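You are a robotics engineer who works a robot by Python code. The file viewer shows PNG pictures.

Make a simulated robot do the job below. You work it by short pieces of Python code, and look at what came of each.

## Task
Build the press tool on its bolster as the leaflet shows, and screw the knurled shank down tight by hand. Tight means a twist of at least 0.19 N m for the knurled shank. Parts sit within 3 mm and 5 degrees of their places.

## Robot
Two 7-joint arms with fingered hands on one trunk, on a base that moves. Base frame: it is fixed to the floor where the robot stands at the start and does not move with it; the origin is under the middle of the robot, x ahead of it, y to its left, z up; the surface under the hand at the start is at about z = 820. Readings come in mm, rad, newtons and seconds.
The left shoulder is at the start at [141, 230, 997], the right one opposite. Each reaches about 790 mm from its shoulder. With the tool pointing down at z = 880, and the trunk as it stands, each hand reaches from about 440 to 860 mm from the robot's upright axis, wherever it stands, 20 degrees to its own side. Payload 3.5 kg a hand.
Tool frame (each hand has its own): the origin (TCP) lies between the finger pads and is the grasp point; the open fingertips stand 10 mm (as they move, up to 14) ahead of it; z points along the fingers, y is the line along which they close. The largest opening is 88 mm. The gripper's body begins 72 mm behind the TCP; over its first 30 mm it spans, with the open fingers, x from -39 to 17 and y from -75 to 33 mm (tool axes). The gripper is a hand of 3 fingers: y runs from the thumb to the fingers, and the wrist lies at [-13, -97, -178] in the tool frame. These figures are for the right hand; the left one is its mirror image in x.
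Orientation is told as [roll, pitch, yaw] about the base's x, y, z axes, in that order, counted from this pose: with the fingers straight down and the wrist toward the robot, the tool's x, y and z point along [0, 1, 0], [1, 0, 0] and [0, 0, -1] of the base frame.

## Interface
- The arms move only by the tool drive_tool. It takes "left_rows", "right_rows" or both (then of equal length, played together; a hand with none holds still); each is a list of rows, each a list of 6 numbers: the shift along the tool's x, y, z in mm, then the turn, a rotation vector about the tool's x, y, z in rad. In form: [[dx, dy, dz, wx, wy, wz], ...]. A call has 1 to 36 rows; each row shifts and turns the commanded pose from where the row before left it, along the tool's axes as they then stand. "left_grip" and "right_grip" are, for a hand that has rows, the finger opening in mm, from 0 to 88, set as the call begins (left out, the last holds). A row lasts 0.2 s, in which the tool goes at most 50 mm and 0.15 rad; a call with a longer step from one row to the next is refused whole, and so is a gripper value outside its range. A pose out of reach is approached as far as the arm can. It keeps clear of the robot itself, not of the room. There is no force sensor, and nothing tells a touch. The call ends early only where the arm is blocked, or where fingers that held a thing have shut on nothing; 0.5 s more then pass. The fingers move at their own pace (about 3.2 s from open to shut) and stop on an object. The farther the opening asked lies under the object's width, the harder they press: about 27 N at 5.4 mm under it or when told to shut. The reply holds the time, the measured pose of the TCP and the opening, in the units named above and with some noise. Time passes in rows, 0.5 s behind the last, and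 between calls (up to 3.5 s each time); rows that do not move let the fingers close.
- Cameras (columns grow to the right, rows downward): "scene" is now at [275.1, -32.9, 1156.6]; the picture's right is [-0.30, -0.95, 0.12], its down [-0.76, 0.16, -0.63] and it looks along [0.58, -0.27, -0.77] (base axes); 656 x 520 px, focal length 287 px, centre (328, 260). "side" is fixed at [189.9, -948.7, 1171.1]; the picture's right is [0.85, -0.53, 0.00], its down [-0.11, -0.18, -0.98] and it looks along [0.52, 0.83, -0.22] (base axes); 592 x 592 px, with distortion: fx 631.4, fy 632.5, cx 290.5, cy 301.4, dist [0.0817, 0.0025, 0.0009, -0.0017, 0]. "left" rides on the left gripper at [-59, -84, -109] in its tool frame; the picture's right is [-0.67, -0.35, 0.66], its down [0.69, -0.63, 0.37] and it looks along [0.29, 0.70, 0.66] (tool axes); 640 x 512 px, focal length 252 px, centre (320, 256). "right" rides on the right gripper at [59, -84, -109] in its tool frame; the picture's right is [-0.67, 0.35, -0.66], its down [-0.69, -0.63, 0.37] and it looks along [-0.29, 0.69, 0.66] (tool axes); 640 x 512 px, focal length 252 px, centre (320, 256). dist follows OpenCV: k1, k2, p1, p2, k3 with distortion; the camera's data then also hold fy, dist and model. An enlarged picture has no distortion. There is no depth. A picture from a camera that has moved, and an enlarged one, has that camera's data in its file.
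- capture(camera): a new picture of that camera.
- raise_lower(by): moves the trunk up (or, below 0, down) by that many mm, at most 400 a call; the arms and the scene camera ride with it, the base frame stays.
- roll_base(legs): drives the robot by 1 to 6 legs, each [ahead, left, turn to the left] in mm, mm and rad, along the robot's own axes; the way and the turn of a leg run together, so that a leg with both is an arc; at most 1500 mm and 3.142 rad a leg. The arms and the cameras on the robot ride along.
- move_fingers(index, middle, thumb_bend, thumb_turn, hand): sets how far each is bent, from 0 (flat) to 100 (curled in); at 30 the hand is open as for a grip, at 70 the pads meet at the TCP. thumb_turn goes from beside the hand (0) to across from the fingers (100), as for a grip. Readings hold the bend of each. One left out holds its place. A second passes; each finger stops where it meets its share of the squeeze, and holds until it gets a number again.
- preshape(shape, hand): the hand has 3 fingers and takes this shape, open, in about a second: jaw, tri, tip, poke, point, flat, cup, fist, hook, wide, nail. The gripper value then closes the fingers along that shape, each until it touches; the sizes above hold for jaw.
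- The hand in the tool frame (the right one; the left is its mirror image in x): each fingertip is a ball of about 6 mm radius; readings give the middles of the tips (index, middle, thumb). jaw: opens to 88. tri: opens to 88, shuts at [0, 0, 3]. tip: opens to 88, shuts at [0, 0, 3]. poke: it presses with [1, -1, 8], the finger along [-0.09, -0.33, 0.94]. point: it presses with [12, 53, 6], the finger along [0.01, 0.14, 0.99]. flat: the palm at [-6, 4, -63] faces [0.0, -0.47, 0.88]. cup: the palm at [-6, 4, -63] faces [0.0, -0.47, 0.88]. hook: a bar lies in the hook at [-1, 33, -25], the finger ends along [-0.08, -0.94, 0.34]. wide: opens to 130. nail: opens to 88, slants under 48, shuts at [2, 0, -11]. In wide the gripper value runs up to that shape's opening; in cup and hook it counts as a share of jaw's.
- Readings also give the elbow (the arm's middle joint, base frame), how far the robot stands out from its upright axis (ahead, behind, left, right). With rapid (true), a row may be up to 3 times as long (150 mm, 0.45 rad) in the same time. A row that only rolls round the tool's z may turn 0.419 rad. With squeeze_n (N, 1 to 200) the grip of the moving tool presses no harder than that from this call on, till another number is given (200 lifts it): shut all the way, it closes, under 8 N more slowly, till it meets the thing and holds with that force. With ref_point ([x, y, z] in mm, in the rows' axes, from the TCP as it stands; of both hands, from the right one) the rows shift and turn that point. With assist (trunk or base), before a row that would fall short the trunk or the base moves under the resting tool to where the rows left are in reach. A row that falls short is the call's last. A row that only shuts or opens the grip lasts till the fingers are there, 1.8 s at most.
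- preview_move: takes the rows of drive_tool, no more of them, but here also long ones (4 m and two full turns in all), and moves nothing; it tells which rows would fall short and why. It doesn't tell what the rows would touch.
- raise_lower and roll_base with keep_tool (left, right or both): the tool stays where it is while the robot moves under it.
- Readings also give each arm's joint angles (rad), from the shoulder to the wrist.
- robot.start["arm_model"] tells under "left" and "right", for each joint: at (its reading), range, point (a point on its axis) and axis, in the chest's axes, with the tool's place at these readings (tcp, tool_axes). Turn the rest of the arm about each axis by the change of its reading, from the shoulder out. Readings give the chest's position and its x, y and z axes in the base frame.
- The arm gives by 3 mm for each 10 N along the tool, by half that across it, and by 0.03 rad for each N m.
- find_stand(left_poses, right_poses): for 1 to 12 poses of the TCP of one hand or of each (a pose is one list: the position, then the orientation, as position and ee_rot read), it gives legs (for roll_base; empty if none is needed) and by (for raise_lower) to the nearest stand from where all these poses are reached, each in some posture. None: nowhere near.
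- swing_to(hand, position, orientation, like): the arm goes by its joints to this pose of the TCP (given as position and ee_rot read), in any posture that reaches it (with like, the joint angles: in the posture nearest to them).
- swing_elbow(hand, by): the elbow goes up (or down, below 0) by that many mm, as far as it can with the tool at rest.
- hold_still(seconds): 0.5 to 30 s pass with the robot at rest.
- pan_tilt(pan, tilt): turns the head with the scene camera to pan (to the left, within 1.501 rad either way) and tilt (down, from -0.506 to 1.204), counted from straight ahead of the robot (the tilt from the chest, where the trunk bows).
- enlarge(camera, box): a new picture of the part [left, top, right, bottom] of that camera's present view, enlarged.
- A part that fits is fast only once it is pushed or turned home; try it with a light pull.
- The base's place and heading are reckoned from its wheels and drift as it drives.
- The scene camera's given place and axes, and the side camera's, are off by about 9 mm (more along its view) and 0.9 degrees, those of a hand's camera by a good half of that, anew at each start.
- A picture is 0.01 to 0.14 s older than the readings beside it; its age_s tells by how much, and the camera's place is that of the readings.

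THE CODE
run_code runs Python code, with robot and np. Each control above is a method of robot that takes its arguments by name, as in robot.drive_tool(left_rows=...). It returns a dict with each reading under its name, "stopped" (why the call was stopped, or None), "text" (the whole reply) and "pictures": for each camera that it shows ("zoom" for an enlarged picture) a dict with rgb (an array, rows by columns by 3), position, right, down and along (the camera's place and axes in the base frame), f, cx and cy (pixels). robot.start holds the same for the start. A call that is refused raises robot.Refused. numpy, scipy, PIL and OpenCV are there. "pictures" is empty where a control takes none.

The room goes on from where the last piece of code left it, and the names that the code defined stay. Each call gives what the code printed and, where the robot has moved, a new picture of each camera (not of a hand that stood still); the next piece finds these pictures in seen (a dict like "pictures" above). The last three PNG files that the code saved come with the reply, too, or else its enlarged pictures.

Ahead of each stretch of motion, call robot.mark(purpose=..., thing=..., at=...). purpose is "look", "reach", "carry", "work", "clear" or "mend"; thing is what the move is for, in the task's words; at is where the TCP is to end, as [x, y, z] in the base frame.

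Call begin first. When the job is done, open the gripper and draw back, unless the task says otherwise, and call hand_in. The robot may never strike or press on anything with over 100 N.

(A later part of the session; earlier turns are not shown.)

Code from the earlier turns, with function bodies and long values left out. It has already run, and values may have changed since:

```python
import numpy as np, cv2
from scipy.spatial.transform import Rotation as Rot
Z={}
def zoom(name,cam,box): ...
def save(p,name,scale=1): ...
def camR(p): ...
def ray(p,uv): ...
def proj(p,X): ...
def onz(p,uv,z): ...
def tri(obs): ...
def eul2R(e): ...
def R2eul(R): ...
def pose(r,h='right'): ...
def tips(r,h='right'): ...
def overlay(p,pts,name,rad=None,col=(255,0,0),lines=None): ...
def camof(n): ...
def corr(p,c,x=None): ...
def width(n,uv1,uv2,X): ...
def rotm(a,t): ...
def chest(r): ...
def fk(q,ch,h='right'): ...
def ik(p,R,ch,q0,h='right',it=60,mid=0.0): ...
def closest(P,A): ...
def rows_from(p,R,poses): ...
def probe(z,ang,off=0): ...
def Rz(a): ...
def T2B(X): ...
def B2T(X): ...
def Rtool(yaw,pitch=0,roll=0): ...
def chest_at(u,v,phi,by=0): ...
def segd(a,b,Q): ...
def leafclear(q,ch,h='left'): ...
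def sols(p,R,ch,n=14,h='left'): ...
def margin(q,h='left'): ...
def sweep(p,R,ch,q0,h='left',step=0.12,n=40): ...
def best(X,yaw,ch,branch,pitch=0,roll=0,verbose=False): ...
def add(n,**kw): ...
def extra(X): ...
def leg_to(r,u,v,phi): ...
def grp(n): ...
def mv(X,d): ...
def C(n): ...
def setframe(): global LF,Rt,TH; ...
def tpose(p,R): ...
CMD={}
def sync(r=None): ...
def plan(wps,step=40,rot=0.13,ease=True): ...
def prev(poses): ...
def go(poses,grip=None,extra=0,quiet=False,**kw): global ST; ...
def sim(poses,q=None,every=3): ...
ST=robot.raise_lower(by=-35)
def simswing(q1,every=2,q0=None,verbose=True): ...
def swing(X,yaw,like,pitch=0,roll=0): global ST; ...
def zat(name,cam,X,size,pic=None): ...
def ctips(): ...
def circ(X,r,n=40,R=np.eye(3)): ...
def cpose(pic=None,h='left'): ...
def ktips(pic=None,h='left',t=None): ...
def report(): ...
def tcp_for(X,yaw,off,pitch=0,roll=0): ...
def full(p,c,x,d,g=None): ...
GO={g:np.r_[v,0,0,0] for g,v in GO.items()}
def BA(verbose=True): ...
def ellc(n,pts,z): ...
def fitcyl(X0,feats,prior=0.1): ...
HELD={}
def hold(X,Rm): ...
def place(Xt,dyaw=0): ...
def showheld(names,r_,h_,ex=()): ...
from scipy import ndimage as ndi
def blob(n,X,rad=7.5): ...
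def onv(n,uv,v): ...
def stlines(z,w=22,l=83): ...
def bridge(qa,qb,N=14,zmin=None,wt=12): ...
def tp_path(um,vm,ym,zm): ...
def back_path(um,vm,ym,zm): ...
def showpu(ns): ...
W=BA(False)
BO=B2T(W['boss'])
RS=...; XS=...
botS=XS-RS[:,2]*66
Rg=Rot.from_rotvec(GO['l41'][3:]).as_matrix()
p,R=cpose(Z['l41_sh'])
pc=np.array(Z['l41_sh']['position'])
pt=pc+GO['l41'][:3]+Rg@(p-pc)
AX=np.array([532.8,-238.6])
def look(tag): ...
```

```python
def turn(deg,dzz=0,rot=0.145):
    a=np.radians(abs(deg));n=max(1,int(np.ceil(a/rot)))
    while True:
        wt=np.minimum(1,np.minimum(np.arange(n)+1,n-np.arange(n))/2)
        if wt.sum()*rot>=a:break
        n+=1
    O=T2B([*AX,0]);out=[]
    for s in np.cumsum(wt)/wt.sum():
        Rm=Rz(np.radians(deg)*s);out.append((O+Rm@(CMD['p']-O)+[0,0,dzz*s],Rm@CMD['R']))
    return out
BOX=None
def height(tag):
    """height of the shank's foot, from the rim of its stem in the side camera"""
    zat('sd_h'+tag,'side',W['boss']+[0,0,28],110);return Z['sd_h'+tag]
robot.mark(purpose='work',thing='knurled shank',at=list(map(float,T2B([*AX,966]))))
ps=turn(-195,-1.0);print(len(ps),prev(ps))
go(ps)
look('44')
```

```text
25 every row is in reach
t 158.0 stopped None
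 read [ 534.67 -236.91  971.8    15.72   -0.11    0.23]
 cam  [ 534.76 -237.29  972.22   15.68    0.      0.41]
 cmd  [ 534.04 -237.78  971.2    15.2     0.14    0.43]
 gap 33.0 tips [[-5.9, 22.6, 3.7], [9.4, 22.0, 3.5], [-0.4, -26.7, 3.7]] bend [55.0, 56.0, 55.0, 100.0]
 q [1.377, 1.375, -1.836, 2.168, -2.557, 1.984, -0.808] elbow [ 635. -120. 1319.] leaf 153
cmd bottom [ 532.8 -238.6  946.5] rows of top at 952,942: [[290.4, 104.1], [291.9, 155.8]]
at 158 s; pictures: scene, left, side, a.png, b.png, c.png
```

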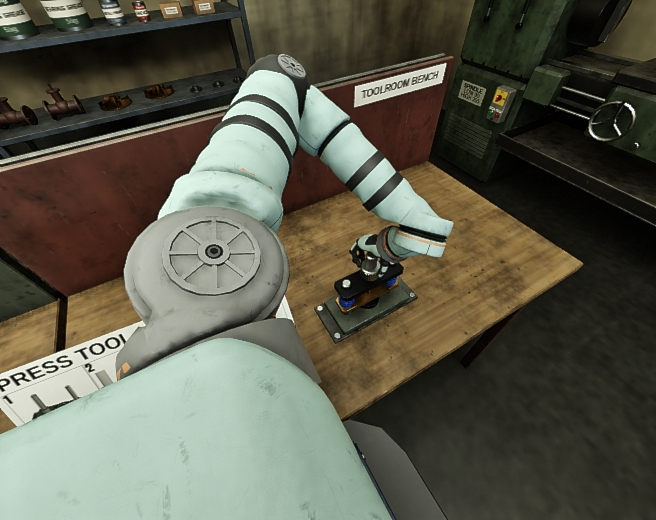

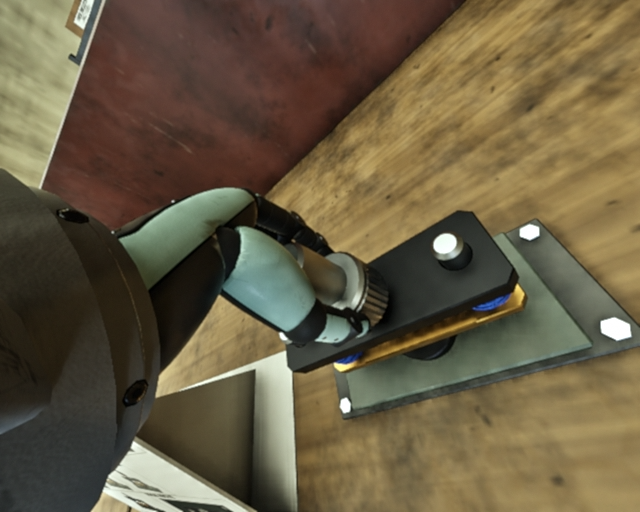

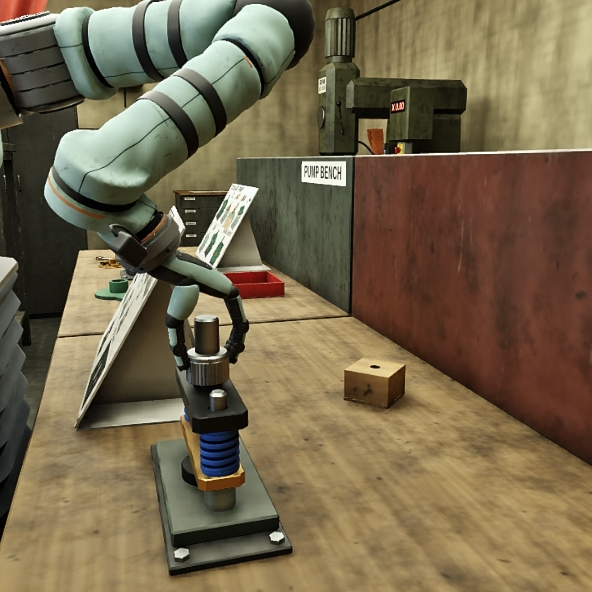

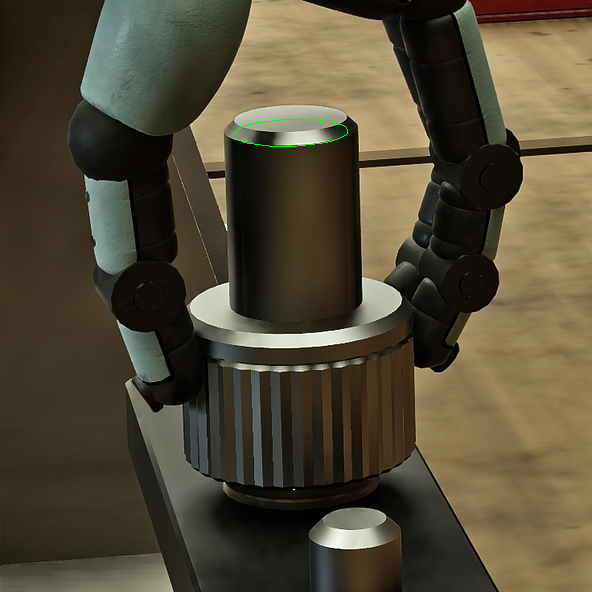

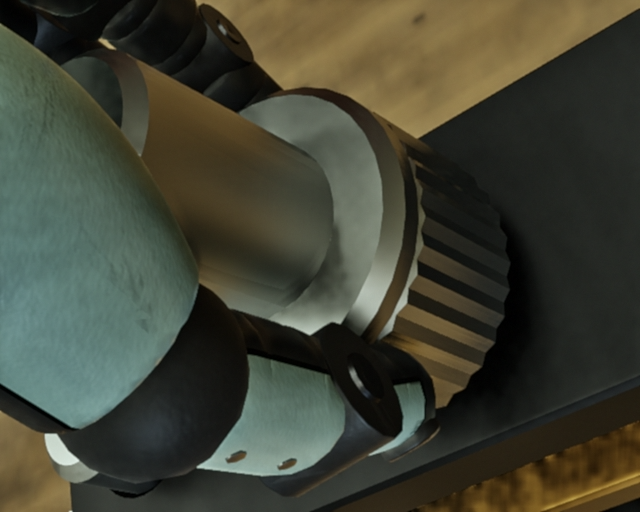

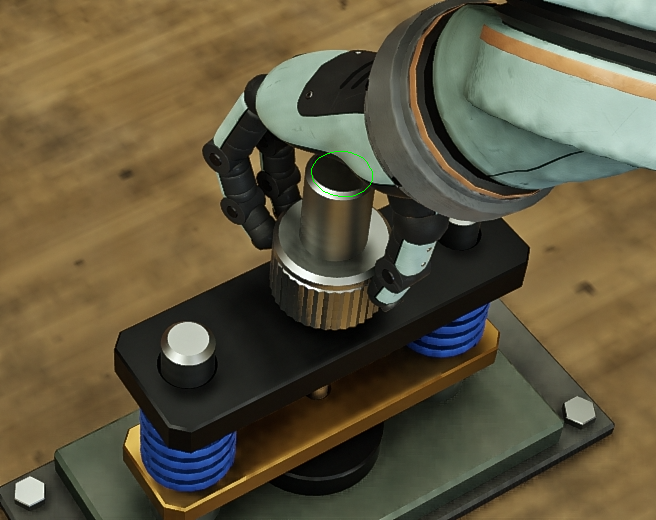

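```python
def prof(p): 
    g_=p['rgb'].astype(float).mean(2)[:,268:312].mean(1);return np.gradient(ndi.gaussian_filter1d(g_,1.0))
REF=prof(Z['sd_t44']);H44=949.25
def foot(tag):
    g_=prof(height(tag));rows=np.r_[95:142,310:376];sh=np.arange(-10,50,0.1)
    sc=[np.corrcoef(REF[rows],np.interp(rows+s,np.arange(len(g_)),g_))[0,1] for s in sh];i=int(np.argmax(sc))
    return H44-sh[i]/5.1,sc[i]
def drive_rows(poses,grip=None,lead=0,**kw):
    global ST
    rows=[[0.]*6]*lead+rows_from(CMD['p'],CMD['R'],poses)
    if grip is not None: kw['left_grip']=float(grip)
    ST=robot.drive_tool(left_rows=rows,**kw);CMD['p'],CMD['R']=np.array(poses[-1][0]),poses[-1][1]
    if ST['stopped']: print(ST['text']);raise RuntimeError('stopped')
OFF=np.array([0.3,-1.5])
def lag(): 
    a=tpose(*pose(ST,'left'));b=tpose(*cpose());c=tpose(CMD['p'],CMD['R']);d=(a+b)/2-c;return d.round(2)
def windback(h,yaw=214):
    c=tpose(CMD['p'],CMD['R']);ps=turn(yaw-c[3]%360 if c[3]>-60 and c[3]>0 else yaw-c[3],0,0.27)
    w=tcp_for([*AX,h],yaw,[*OFF,23.5]);dp=T2B(w[:3])-ps[-1][0];dr=Rot.from_matrix(ps[-1][1].T@Rtool(yaw)).as_rotvec();n=len(ps)
    ps=[(p+dp*(i+1)/n,R@Rot.from_rotvec(dr*(i+1)/n).as_matrix()) for i,(p,R) in enumerate(ps)]
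    t=prev(ps)
    if 'every row' not in t: raise RuntimeError(t)
    drive_rows(ps,grip=54,lead=1,rapid=True);print('back: lag',lag(),'gap',ST['left_finger_gap'],'leaf %.0f'%leafclear(ST['left_joint angles'],chest(ST)))
def stroke(deg,tag):
    ps=turn(-deg,-deg/180);t=prev(ps)
    if 'every row' not in t: raise RuntimeError(t)
    drive_rows(ps,grip=0,lead=2,squeeze_n=18);h,sc=foot(tag)
    print('stroke: lag',lag(),'gap',ST['left_finger_gap'],'foot %.2f (%.2f)'%(h,sc),ST['left_fingertips'],ST['left_joint angles']);return h
h,_=foot('44');print(h,lag())
windback(h);h=stroke(208,'45');look('45')
```

```text
949.25 [ 0.68  0.68  0.81  0.5  -0.19 -0.11]
back: lag [-0.73  0.96  0.8   0.38  0.18  0.21] gap 53.8 leaf 79
stroke: lag [-0.22 -1.2   0.99  0.34 -0.07  0.02] gap 33.1 foot 948.07 (0.99) [[-4.9, 23.2, 3.4], [9.6, 22.6, 3.3], [-0.1, -27.0, 3.1]] [1.386, 1.393, -1.868, 2.222, -2.656, 1.955, -0.883]
cmd bottom [ 533.046 -239.529  946.895] rows of top at 952,942: [[290.4, 104.1], [291.9, 155.8]]
at 170 s; pictures: scene, left, side, a.png, b.png, c.png
```

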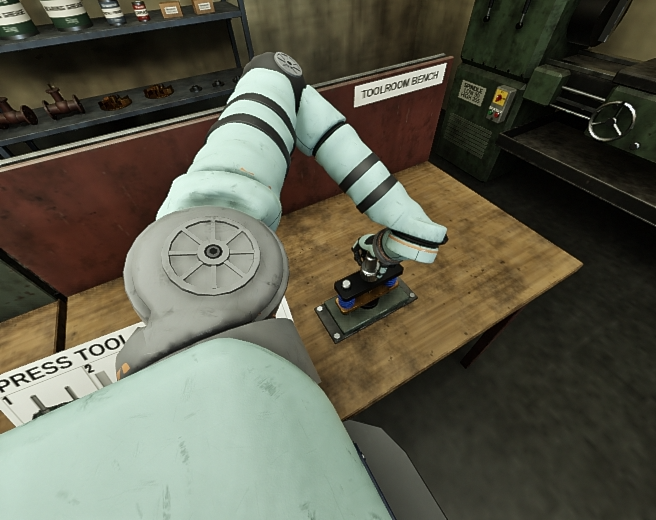

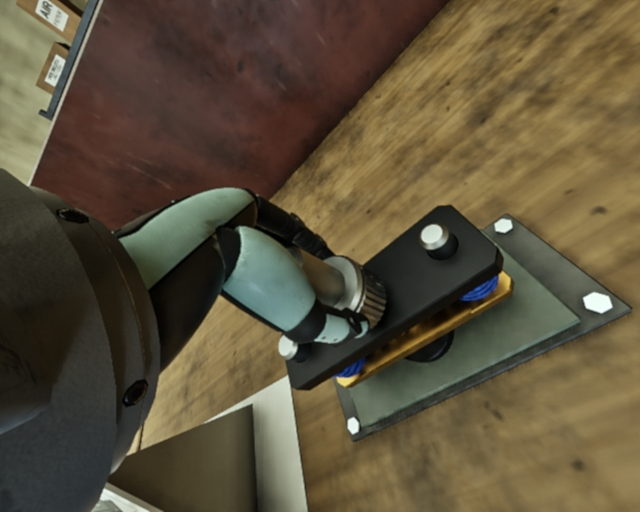

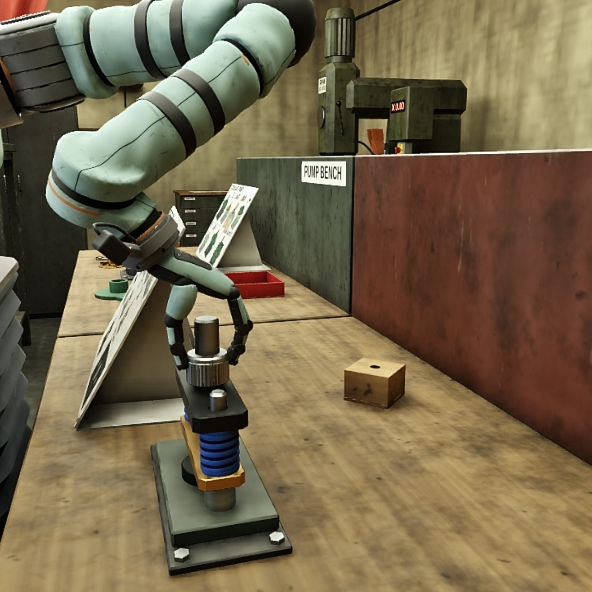

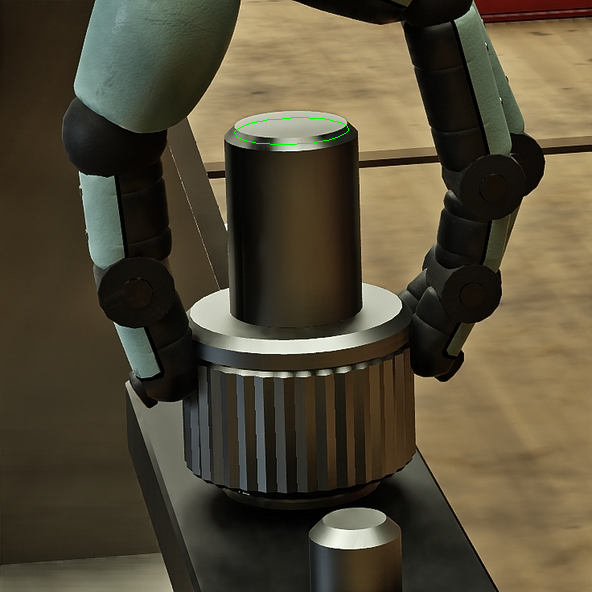

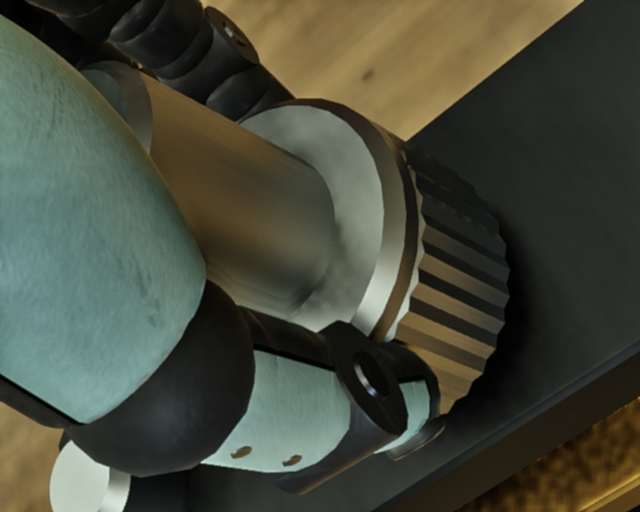

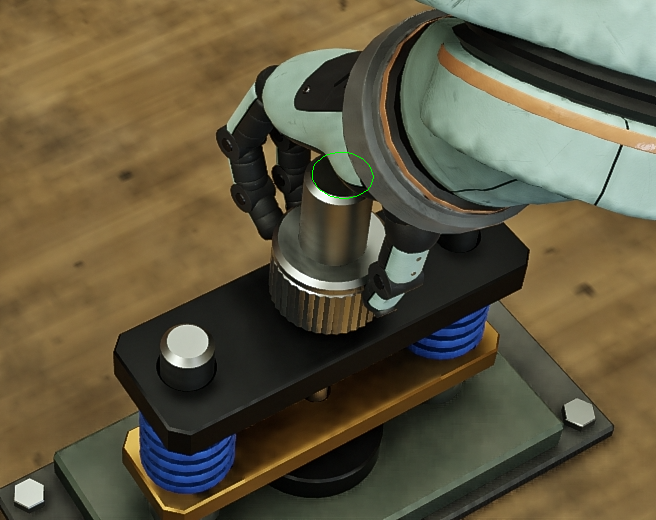

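```python
def seg(deg,tag,first=False,sq=10,down=True):
    ps=turn(-deg,-deg/180 if down else 0);t=prev(ps)
    if 'every row' not in t: raise RuntimeError(t)
    if first: drive_rows(ps,grip=0,lead=2,squeeze_n=sq)
    else: drive_rows(ps)
    h,sc=foot(tag);l=lag()
    print('turn %d: lag'%deg,l,'gap',ST['left_finger_gap'],'foot %.2f (%.2f)'%(h,sc),ST['left_fingertips']);return h,sc,l
k=46;seated=False
for i in range(3):
    windback(h-1)
    for j,deg in enumerate((90,118)):
        h2,sc,l=seg(deg,'%d%s'%(k,'ab'[j]),first=(j==0))
        if (sc>0.85 and h-h2<deg/180-0.13) or l[3]>0.85: seated=True
        h=h2 if sc>0.85 else h-deg/180
        if seated: break
    k+=1
    if seated: break
print('seated',seated,h);look(str(k))
```

```text
back: lag [ 0.51 -1.43  2.1   0.48 -0.03 -0.02] gap 55.2 leaf 80
turn 90: lag [-0.58  1.77  2.17  0.34 -0.1  -0.17] gap 35.9 foot 947.58 (0.97) [[-5.1, 22.9, 4.6], [10.1, 22.0, 2.7], [1.2, -27.4, 2.9]]
turn 118: lag [ 0.56  0.03  1.97  0.29 -0.07  0.2 ] gap 35.9 foot 946.78 (0.99) [[-5.1, 22.9, 4.6], [10.1, 22.0, 2.7], [1.2, -27.4, 2.9]]
back: lag [-0.39 -1.66  2.81  0.47  0.1   0.11] gap 54.0 leaf 81
turn 90: lag [-1.25 -0.74  2.75  0.38 -0.07  0.17] gap 35.5 foot 946.29 (0.98) [[-5.2, 22.9, 4.4], [8.8, 21.8, 3.4], [0.0, -28.0, 2.0]]
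turn 118: lag [ 0.66  0.17  3.57  0.19 -0.57  0.2 ] gap 35.8 foot 945.60 (0.99) [[-5.2, 22.9, 4.4], [8.8, 21.8, 3.4], [0.0, -28.0, 2.0]]
back: lag [ 0.37 -1.54  4.18  0.51  0.15  0.32] gap 54.5 leaf 81
turn 90: lag [-0.8  -0.81  3.96  0.44 -0.19 -0.01] gap 36.0 foot 945.11 (0.97) [[-4.3, 23.1, 3.3], [9.6, 22.4, 3.8], [1.0, -26.6, 1.9]]
turn 118: lag [ 0.33 -0.77  4.63  0.28 -0.24 -0.01] gap 36.0 foot 944.43 (0.99) [[-5.8, 22.9, 2.9], [9.6, 22.4, 3.8], [-0.1, -28.0, 2.9]]
seated False 944.4264705882354
cmd bottom [ 533.046 -239.529  942.248] rows of top at 952,942: [[290.4, 104.1], [291.9, 155.8]]
at 206 s; pictures: scene, left, side, a.png, b.png, c.png
```

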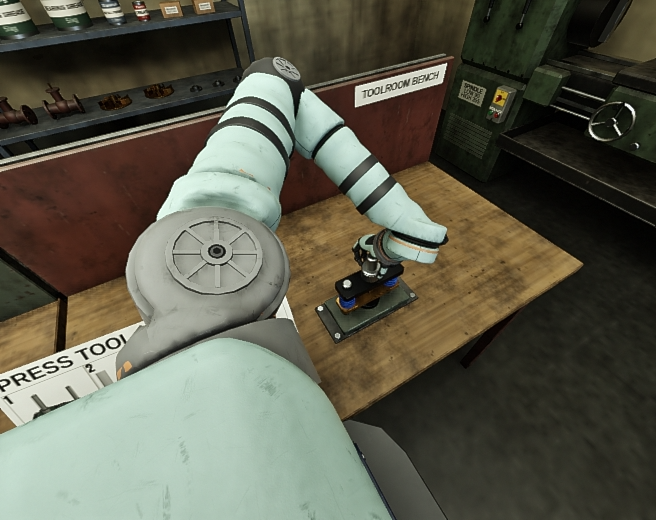

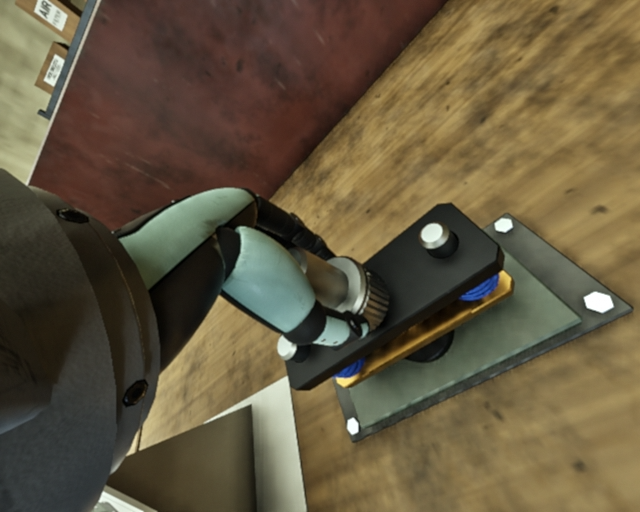

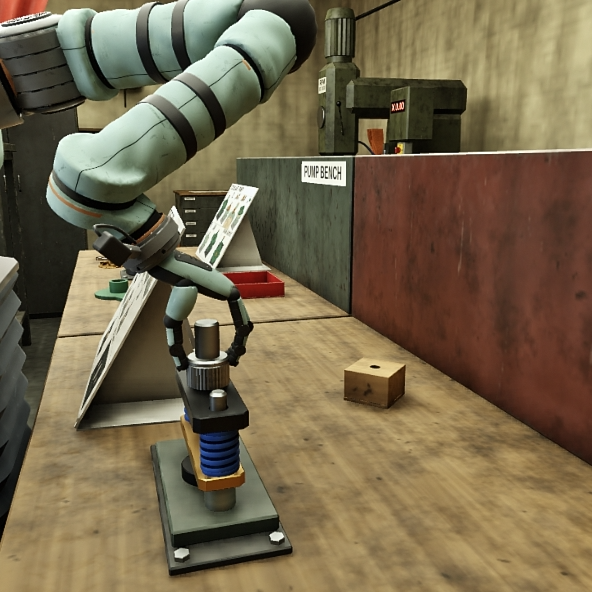

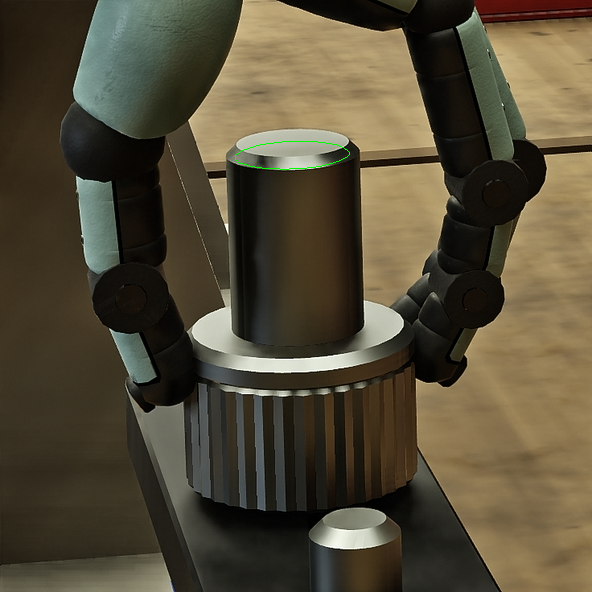

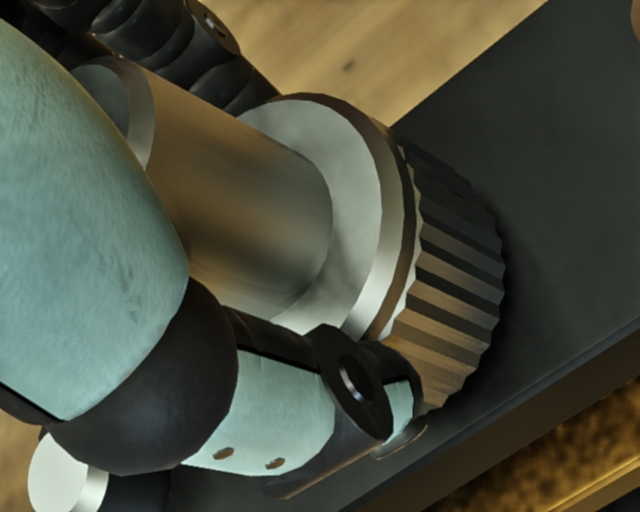

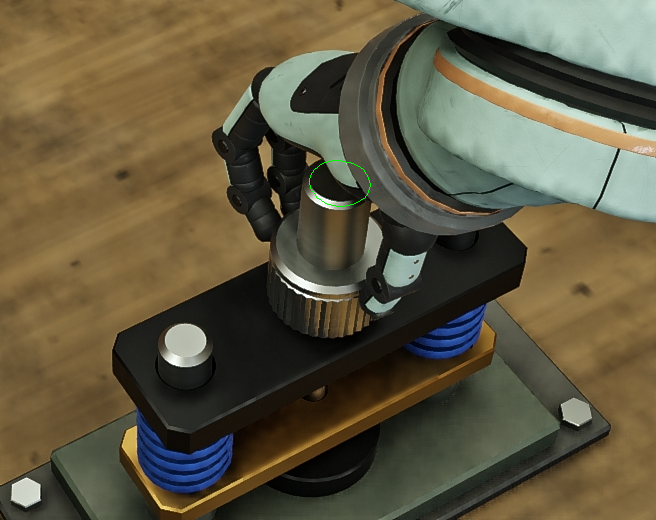

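```python
CMD['p']=CMD['p']+[0,0,4.3]
def drive_rows(poses,grip=None,lead=0,**kw):
    global ST
    rows=[[0.]*6]*lead;p,R=CMD['p'].copy(),CMD['R']
    for p2,R2 in poses:
        d=np.round(R.T@(p2-p),1);rows.append(list(map(float,np.r_[d,Rot.from_matrix(R.T@R2).as_rotvec()])));p=p+R@d;R=R2
    if grip is not None: kw['left_grip']=float(grip)
    ST=robot.drive_tool(left_rows=rows,**kw);CMD['p'],CMD['R']=p,R
    if ST['stopped']: print(ST['text']);raise RuntimeError('stopped')
k=50;seated=False
for i in range(2):
    windback(h-1)
    for j,deg in enumerate((90,118)):
        h2,sc,l=seg(deg,'%d%s'%(k,'ab'[j]),first=(j==0))
        if (sc>0.85 and h-h2<deg/180-0.1) or l[3]>0.8: seated=True
        h=h2 if sc>0.85 else h-deg/180
        if seated: break
    k+=1
    if seated: break
print('seated',seated,h,tpose(CMD['p'],CMD['R']));look(str(k))
```

```text
back: lag [-0.42 -3.66  0.57  0.55 -0.08  0.23] gap 54.1 leaf 83
turn 90: lag [-1.3  -1.13  0.34  0.26 -0.02 -0.19] gap 35.6 foot 943.96 (0.97) [[-5.0, 24.4, 3.8], [10.1, 20.4, 3.9], [-0.5, -26.8, 1.3]]
turn 118: lag [ 1.43  0.1   0.81  0.27 -0.44  0.4 ] gap 35.1 foot 943.27 (0.99) [[-4.0, 22.0, 3.4], [10.7, 20.7, 3.5], [0.9, -27.2, 3.3]]
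back: lag [-1.28 -1.47  1.57  0.63  0.12 -0.11] gap 54.4 leaf 81
turn 90: lag [-1.16 -0.36  1.19  0.69 -0.02 -0.01] gap 35.6 foot 942.80 (0.98) [[-4.6, 22.8, 3.9], [10.1, 21.0, 3.3], [-0.1, -28.8, 1.3]]
turn 118: lag [ 1.81 -1.    0.92  0.84 -0.37  0.23] gap 35.1 foot 942.15 (0.98) [[-4.6, 20.6, 3.1], [10.7, 22.0, 3.7], [-2.3, -28.3, 1.9]]
seated True 942.1519607843138 [ 534.193 -238.82   964.547    6.       0.       0.   ]
cmd bottom [ 532.916 -239.608  939.848] rows of top at 952,942: [[290.4, 104.1], [291.9, 155.8]]
at 231 s; pictures: scene, left, side, a.png, b.png, c.png
```

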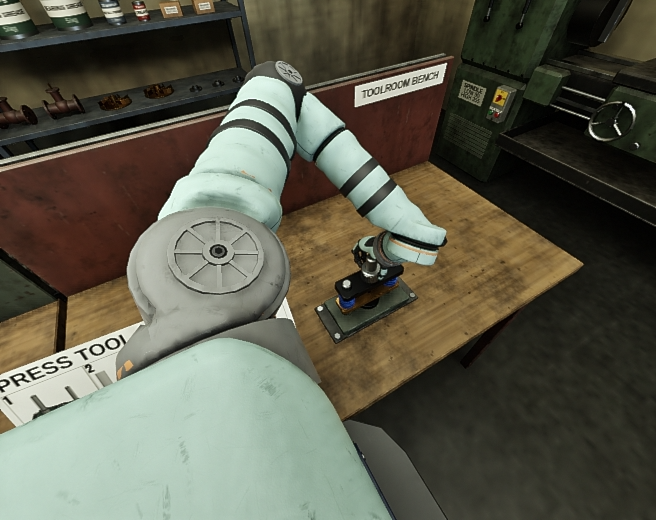

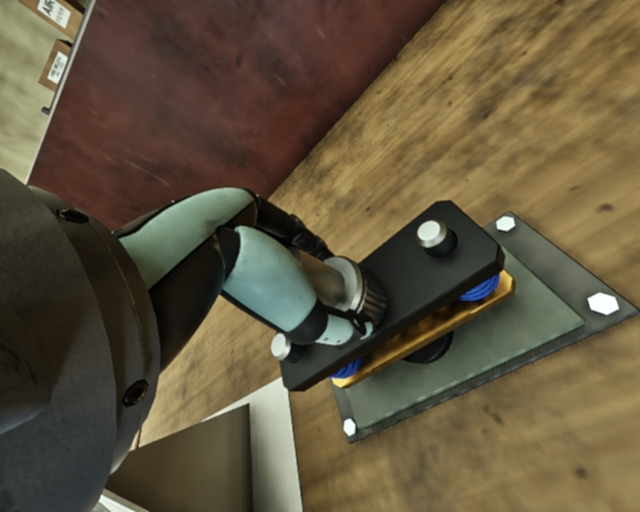

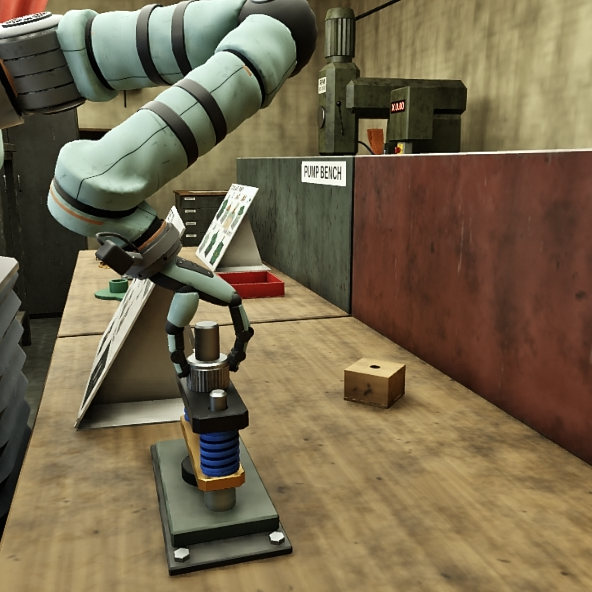

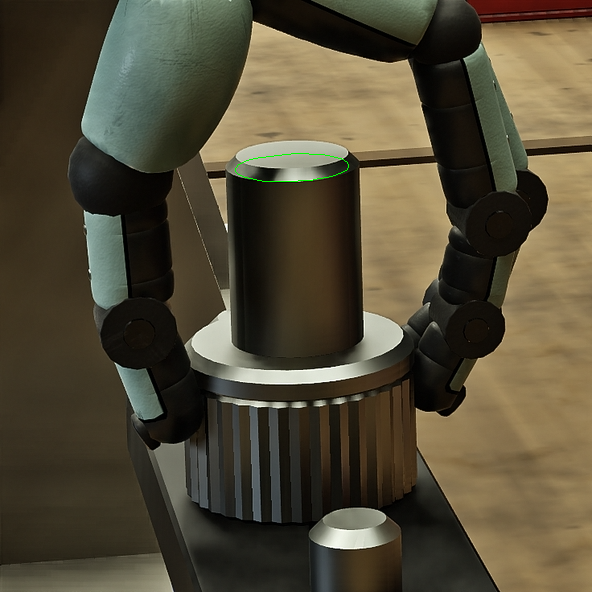

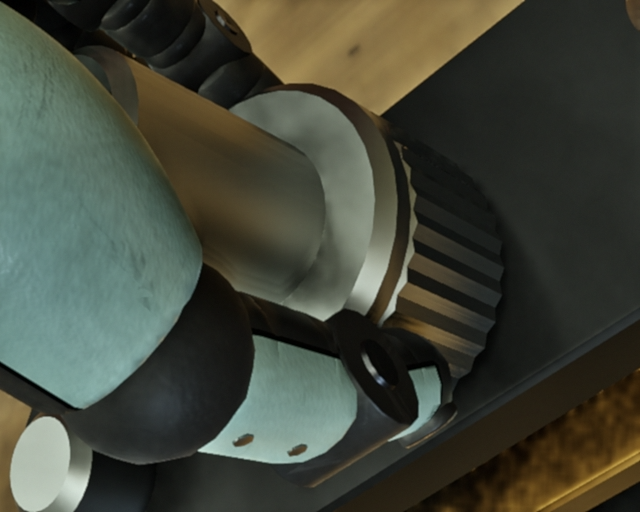

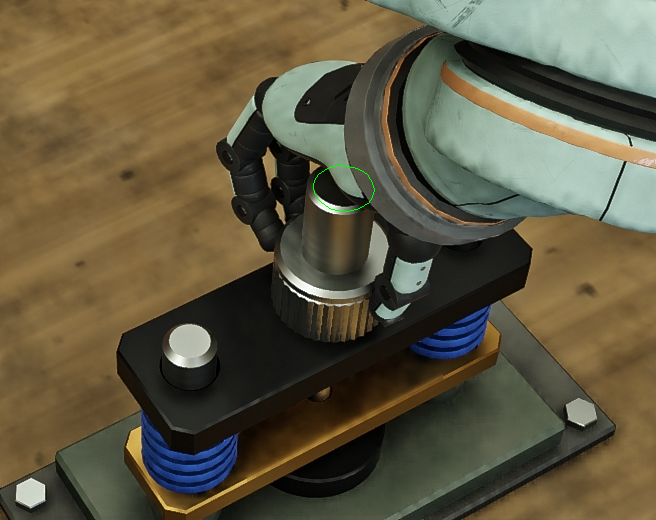

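```python
def knurl(n,hf,Ns=(36,)):
    p=C(n);ctr=T2B([*AX,0]);a0=np.arctan2(*(p['position']-ctr)[1::-1]);a=np.radians(np.linspace(-42,42,421));g_=p['rgb'].astype(float).mean(2);acc=0
    for z in np.linspace(hf+7,hf+17,11):
        uv=proj(p,ctr+np.c_[21.7*np.cos(a0+a),21.7*np.sin(a0+a),0*a+z]);acc=acc+ndi.map_coordinates(g_,[uv[:,1],uv[:,0]],order=1)
    s=np.log(acc/11+5);e=abs(np.gradient(ndi.gaussian_filter1d(s,1.5)));e=(e-e.mean())*np.hanning(len(a))
    # the bright facets on top of the ridges give the unambiguous phase
    acc=0
    for z in np.linspace(hf+22.5,hf+25,11):
        uv=proj(p,ctr+np.c_[21.7*np.cos(a0+a),21.7*np.sin(a0+a),0*a+z]);acc=acc+ndi.map_coordinates(g_,[uv[:,1],uv[:,0]],order=1)
    t=np.log(acc/11+5);t=(t-ndi.gaussian_filter1d(t,40))*np.hanning(len(a))
    return [(N,round(abs((e*np.exp(2j*N*a)).sum()),2),round(np.degrees(np.angle((e*np.exp(2j*N*a)).sum()))/2/N,2),round(abs((t*np.exp(1j*N*a)).sum()),1),round(np.degrees(np.angle((t*np.exp(1j*N*a)).sum()))/N,2)) for N in Ns]
print(np.array(knurl('sd_h51b',h,(30,32,34,35,36,37,38,40))))
for n,hf in [('sd_h45',948.07),('sd_h46b',946.78),('sd_h47b',945.6),('sd_h48b',944.43),('sd_h50b',943.27),('sd_h51b',942.15)]: print(n,np.array(knurl(n,hf)))
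print(prev(turn(-30)))
```

```text
[[30.    1.31  1.61 26.2  -1.06]
 [32.    1.66  1.34 36.3  -0.81]
 [34.    3.13 -0.28 42.5  -0.54]
 [35.    5.15 -0.45 43.   -0.41]
 [36.    6.01 -0.52 41.8  -0.27]
 [37.    5.18 -0.59 38.8  -0.12]
 [38.    3.2  -0.74 34.6   0.04]
 [40.    1.47 -1.99 24.4   0.42]]
sd_h45 [[36.    5.04 -2.38 37.5   2.41]]
sd_h46b [[36.    5.12  0.74 36.8  -4.08]]
sd_h47b [[36.    5.37 -1.02 35.9  -0.78]]
sd_h48b [[36.    4.91  1.95 33.1   1.91]]
sd_h50b [[36.    5.27 -0.16 37.4   4.85]]
sd_h51b [[36.    6.01 -0.52 41.8  -0.26]]
every row is in reach
at 231 s; pictures: scene, side
```

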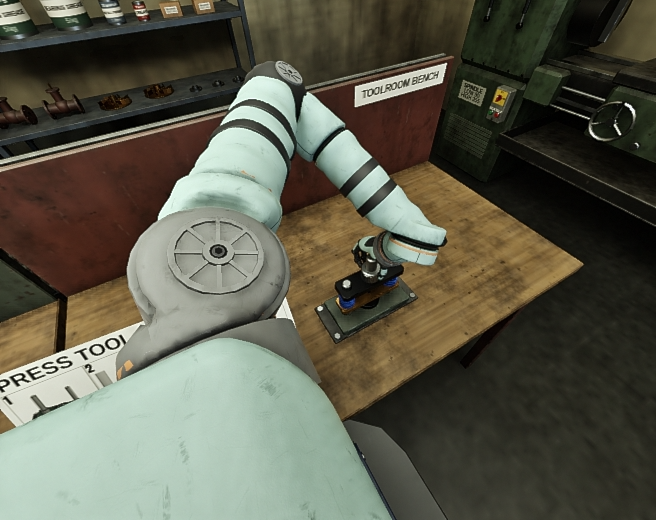

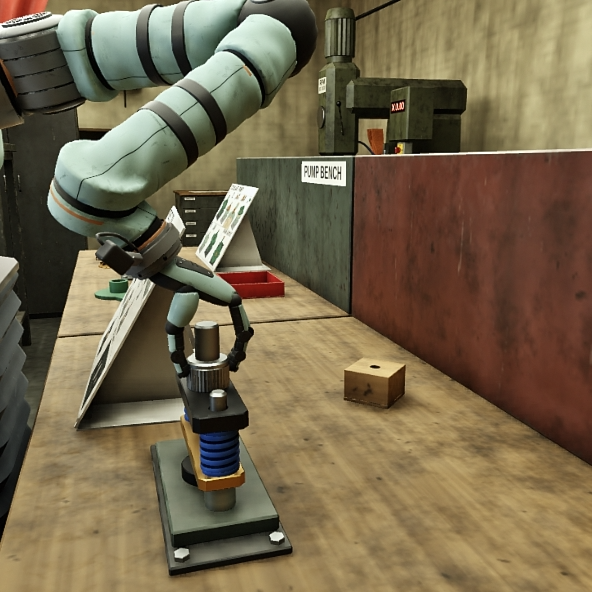

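```python
TR=[]
def tighten(deg,tag,sq=None):
    ps=turn(-deg,0,0.07);t=prev(ps)
    if 'every row' not in t: raise RuntimeError(t)
    if sq: drive_rows(ps,grip=0,lead=1,squeeze_n=sq)
    else: drive_rows(ps)
    hh,sc=foot(tag);kn=knurl('sd_h'+tag,hh)[0];l=lag();TR.append((deg,kn[2],kn[4],l[3]))
    print('turn',deg,'lag',l,'foot %.2f'%hh,'knurl',kn[2],kn[4],'gap',ST['left_finger_gap'],ST['left_fingertips'],ST['left_bend'],'j5',ST['left_joint angles'][4]);return kn[4],l[3]
last=-0.26
for i in range(3):
    ph,lg=tighten(6,'52'+'abc'[i],sq=24 if i==0 else None)
    moved=(last-ph+2)%10-2;last=ph;print('  shank turned %.1f'%moved)
    if moved<1.0 or lg>1.7: break
look('53')
```

```text
turn 6 lag [ 1.93 -0.97  1.68  1.07 -0.21  0.12] foot 942.13 knurl -0.44 4.81 gap 29.1 [[-5.5, 20.6, 3.3], [9.0, 19.9, 3.7], [-1.1, -28.2, 3.2]] [57.0, 57.0, 55.0, 100.0] j5 -2.735
  shank turned 4.9
turn 6 lag [ 1.52 -2.07  1.15  0.99 -0.26  0.4 ] foot 942.09 knurl -0.74 -0.49 gap 29.2 [[-5.5, 20.6, 3.3], [9.0, 19.9, 3.7], [-1.9, -27.9, 2.5]] [57.0, 57.0, 55.0, 100.0] j5 -2.787
  shank turned 5.3
turn 6 lag [ 2.29 -2.02  0.53  1.14 -0.36  0.26] foot 942.09 knurl -0.22 -4.9 gap 29.2 [[-5.5, 20.6, 3.3], [9.1, 19.9, 4.5], [-2.3, -28.1, 2.1]] [57.0, 57.0, 55.0, 100.0] j5 -2.845
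  shank turned 4.4
cmd bottom [ 532.709 -239.572  939.848] rows of top at 952,942: [[290.4, 104.1], [291.9, 155.8]]
at 234 s; pictures: scene, left, side, a.png, b.png, c.png
```

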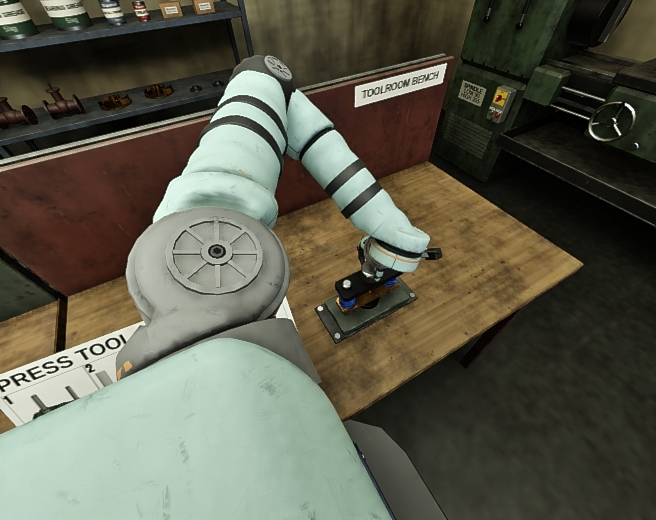

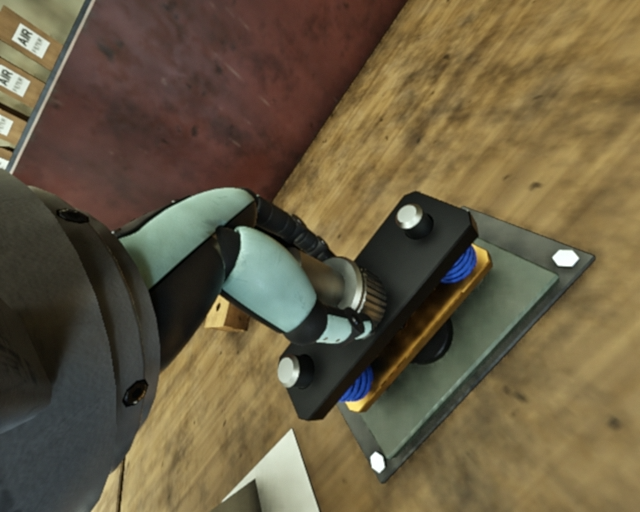

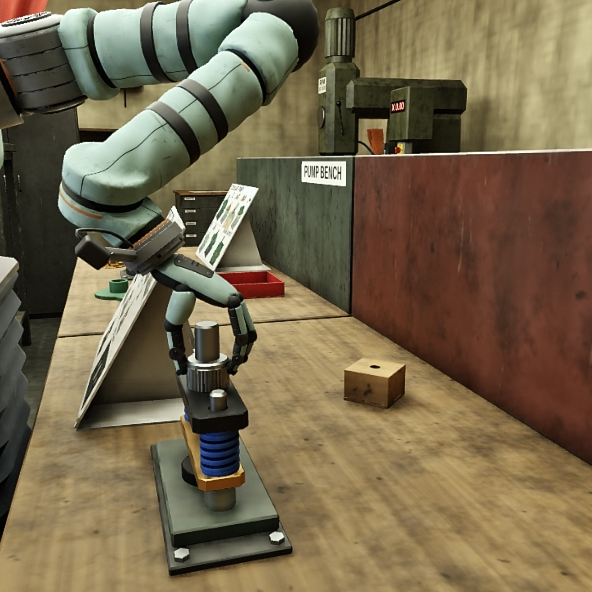

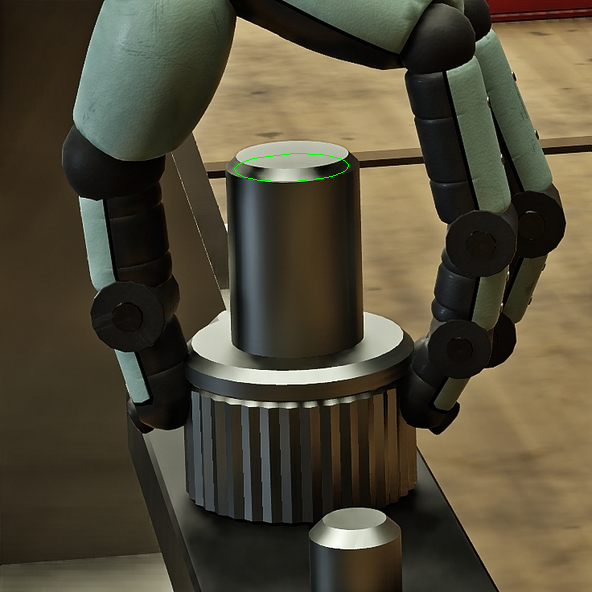

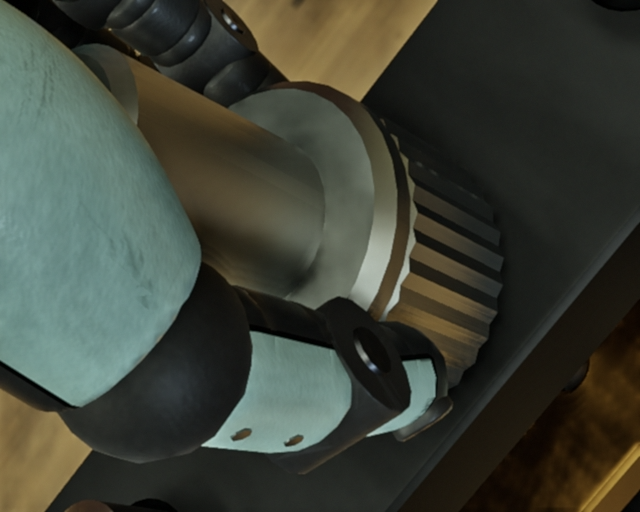

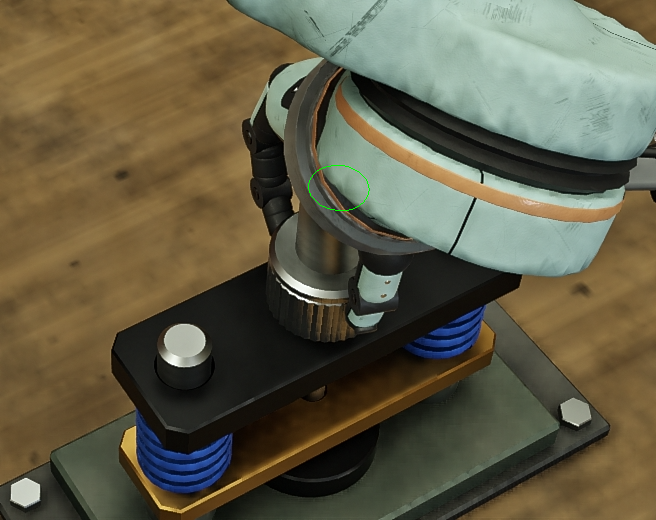

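```python
print(prev(turn(-60,0,0.1)))
for i in range(2):
    ph,lg=tighten(6,'54'+'abc'[i])
    moved=(last-ph+2)%10-2;last=ph;print('  shank turned %.1f'%moved)
    if moved<1.0 or lg>1.8: break
report();look('55')
```

```text
left hand would fall short: row 5, 6, 7, 8, 9, 10, 11 (row 5: joint 3, 5 at its end (1 is at the shoulder); short by 2.0 mm and 0.105 rad; another posture of the arm reaches the last pose; with assist the robot looks for a place from which the rows are in reach)
turn 6 lag [ 1.04 -3.48  0.38  1.03 -0.26  0.26] foot 942.09 knurl -0.22 -4.93 gap 29.2 [[-5.5, 20.6, 3.3], [10.0, 20.6, 3.1], [-2.3, -28.1, 2.1]] [57.0, 57.0, 55.0, 100.0] j5 -2.855
  shank turned 0.0
t 234.9 stopped None
 read [ 534.89 -242.22  964.7   -17.     -0.34    0.23]
 cam  [ 535.43 -243.56  965.16  -16.95   -0.18    0.29]
 cmd  [ 534.12 -239.41  964.55  -18.      0.      0.  ]
 gap 29.2 tips [[-5.5, 20.6, 3.3], [10.0, 20.6, 3.1], [-2.3, -28.1, 2.1]] bend [57.0, 57.0, 55.0, 100.0]
 q [1.471, 1.438, -2.058, 2.323, -2.855, 1.761, -1.012] elbow [ 640. -105. 1333.] leaf 124
cmd bottom [ 532.628 -239.61   939.848] rows of top at 952,942: [[290.4, 104.1], [291.9, 155.8]]
at 235 s; pictures: scene, left, side, a.png, b.png, c.png
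```

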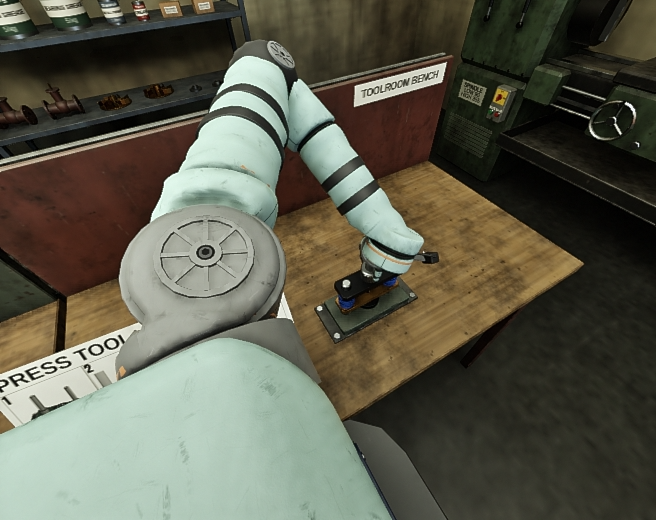

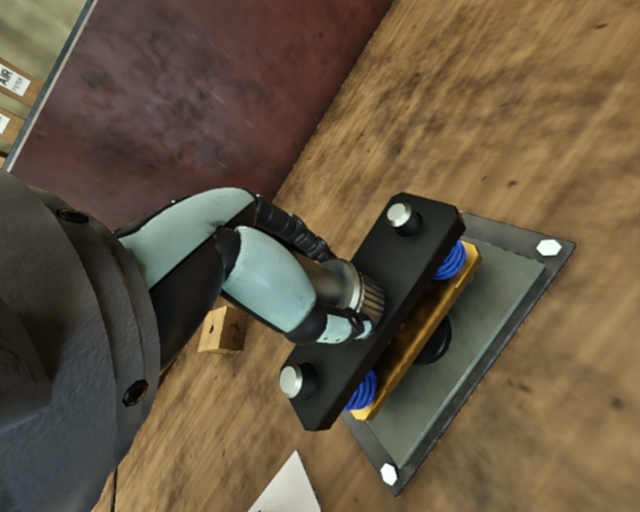

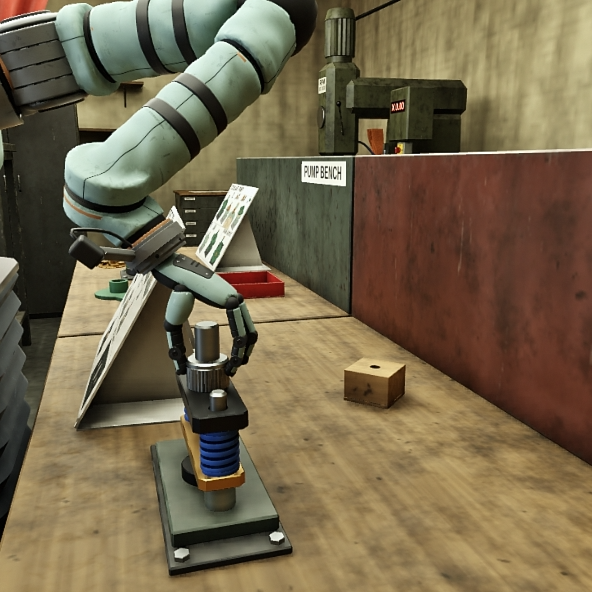

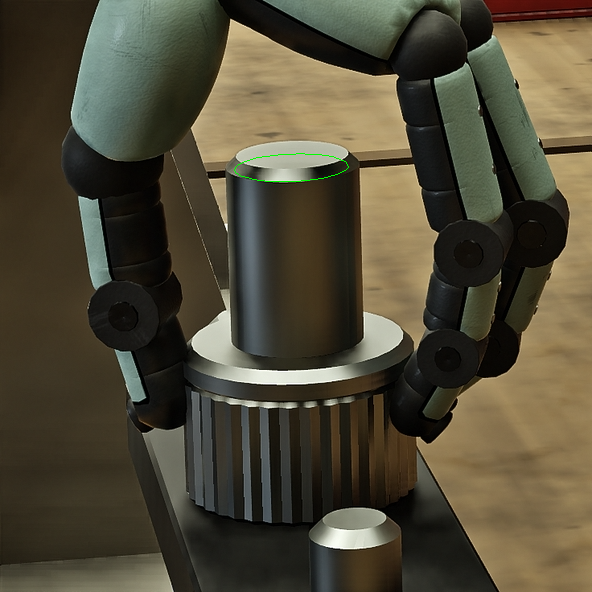

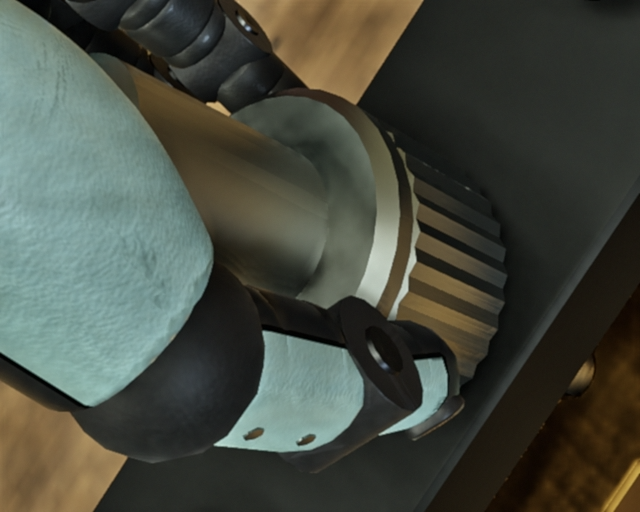

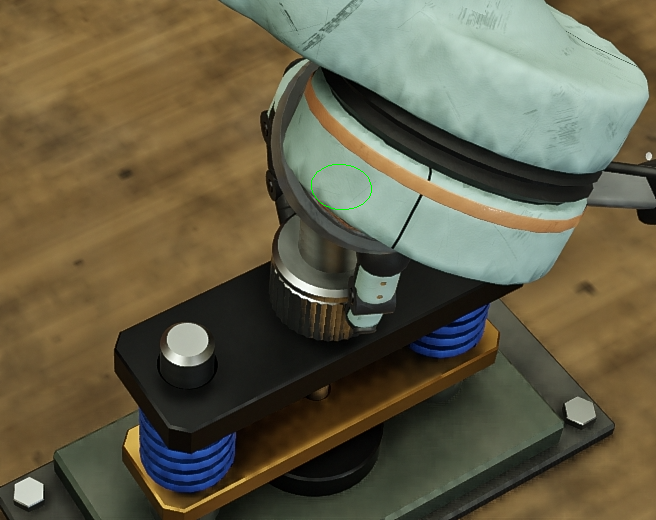

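```python
a_r,a_c=tpose(*pose(ST,'left')),tpose(*cpose())
for b in ['bolt2','bolt4']: zat('l55_'+b,'left',W[b],110)
robot.mark(purpose='clear',thing='knurled shank',at=list(map(float,T2B([*AX,1050]))))
go([],grip=56,extra=1)
b_r,b_c=tpose(*pose(ST,'left')),tpose(*cpose())
print('spring back read',(b_r-a_r).round(2),'cam',(b_c-a_c).round(2))
for b in ['bolt2','bolt4']: zat('l56_'+b,'left',W[b],110)
for t in ('55','56'):
    v=[]
    for b in ['bolt2','bolt4']:
        n='l'+t+'_'+b;X=onz(C(n),blob(n,W[b]),W[b][2]);v.append(X)
    d=B2T(v[0]-v[1]);d0=B2T(W['bolt2']-W['bolt4']);print(t,'yaw from bolts',tpose(*cpose(Z[n]))[3]-np.degrees(np.arctan2(d[1],d[0])-np.arctan2(d0[1],d0[0])))
hh,sc=foot('56');print(hh,knurl('sd_h56',hh))
```

```text
t 236.2 stopped None
 read [ 533.5  -240.41  964.3   -17.63    0.06    0.17]
 cam  [ 534.76 -241.54  965.05  -17.71   -0.1     0.29]
 cmd  [ 534.12 -239.41  964.55  -18.      0.      0.  ]
 gap 57.1 tips [[-5.0, 33.5, 2.6], [8.3, 34.7, 3.9], [0.1, -34.9, 3.0]] bend [44.0, 44.0, 44.0, 99.0]
 q [1.47, 1.438, -2.061, 2.328, -2.862, 1.754, -1.014] elbow [ 642. -102. 1331.] leaf 122
spring back read [-1.39  1.81 -0.4  -0.63  0.4  -0.06] cam [-0.67  2.02 -0.12 -0.76  0.08  0.  ]
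l55_bolt2 blob [324.9 292.8] pred [320.2 294.2] area mm2 147
l55_bolt4 blob [331.1 253. ] pred [324.8 257.6] area mm2 161
55 yaw from bolts -16.97346632583735
l56_bolt2 blob [321.3 274.8] pred [322.1 284.7] area mm2 146
l56_bolt4 blob [320.2 248.5] pred [321.8 257.6] area mm2 158
56 yaw from bolts -17.70266155481722
942.093137254902 [(36, np.float64(5.55), np.float64(-0.19), np.float64(39.1), np.float64(-4.89))]
at 236 s; pictures: scene, left, side, 678_zoom.png, 680_zoom.png, 682_zoom.png
```

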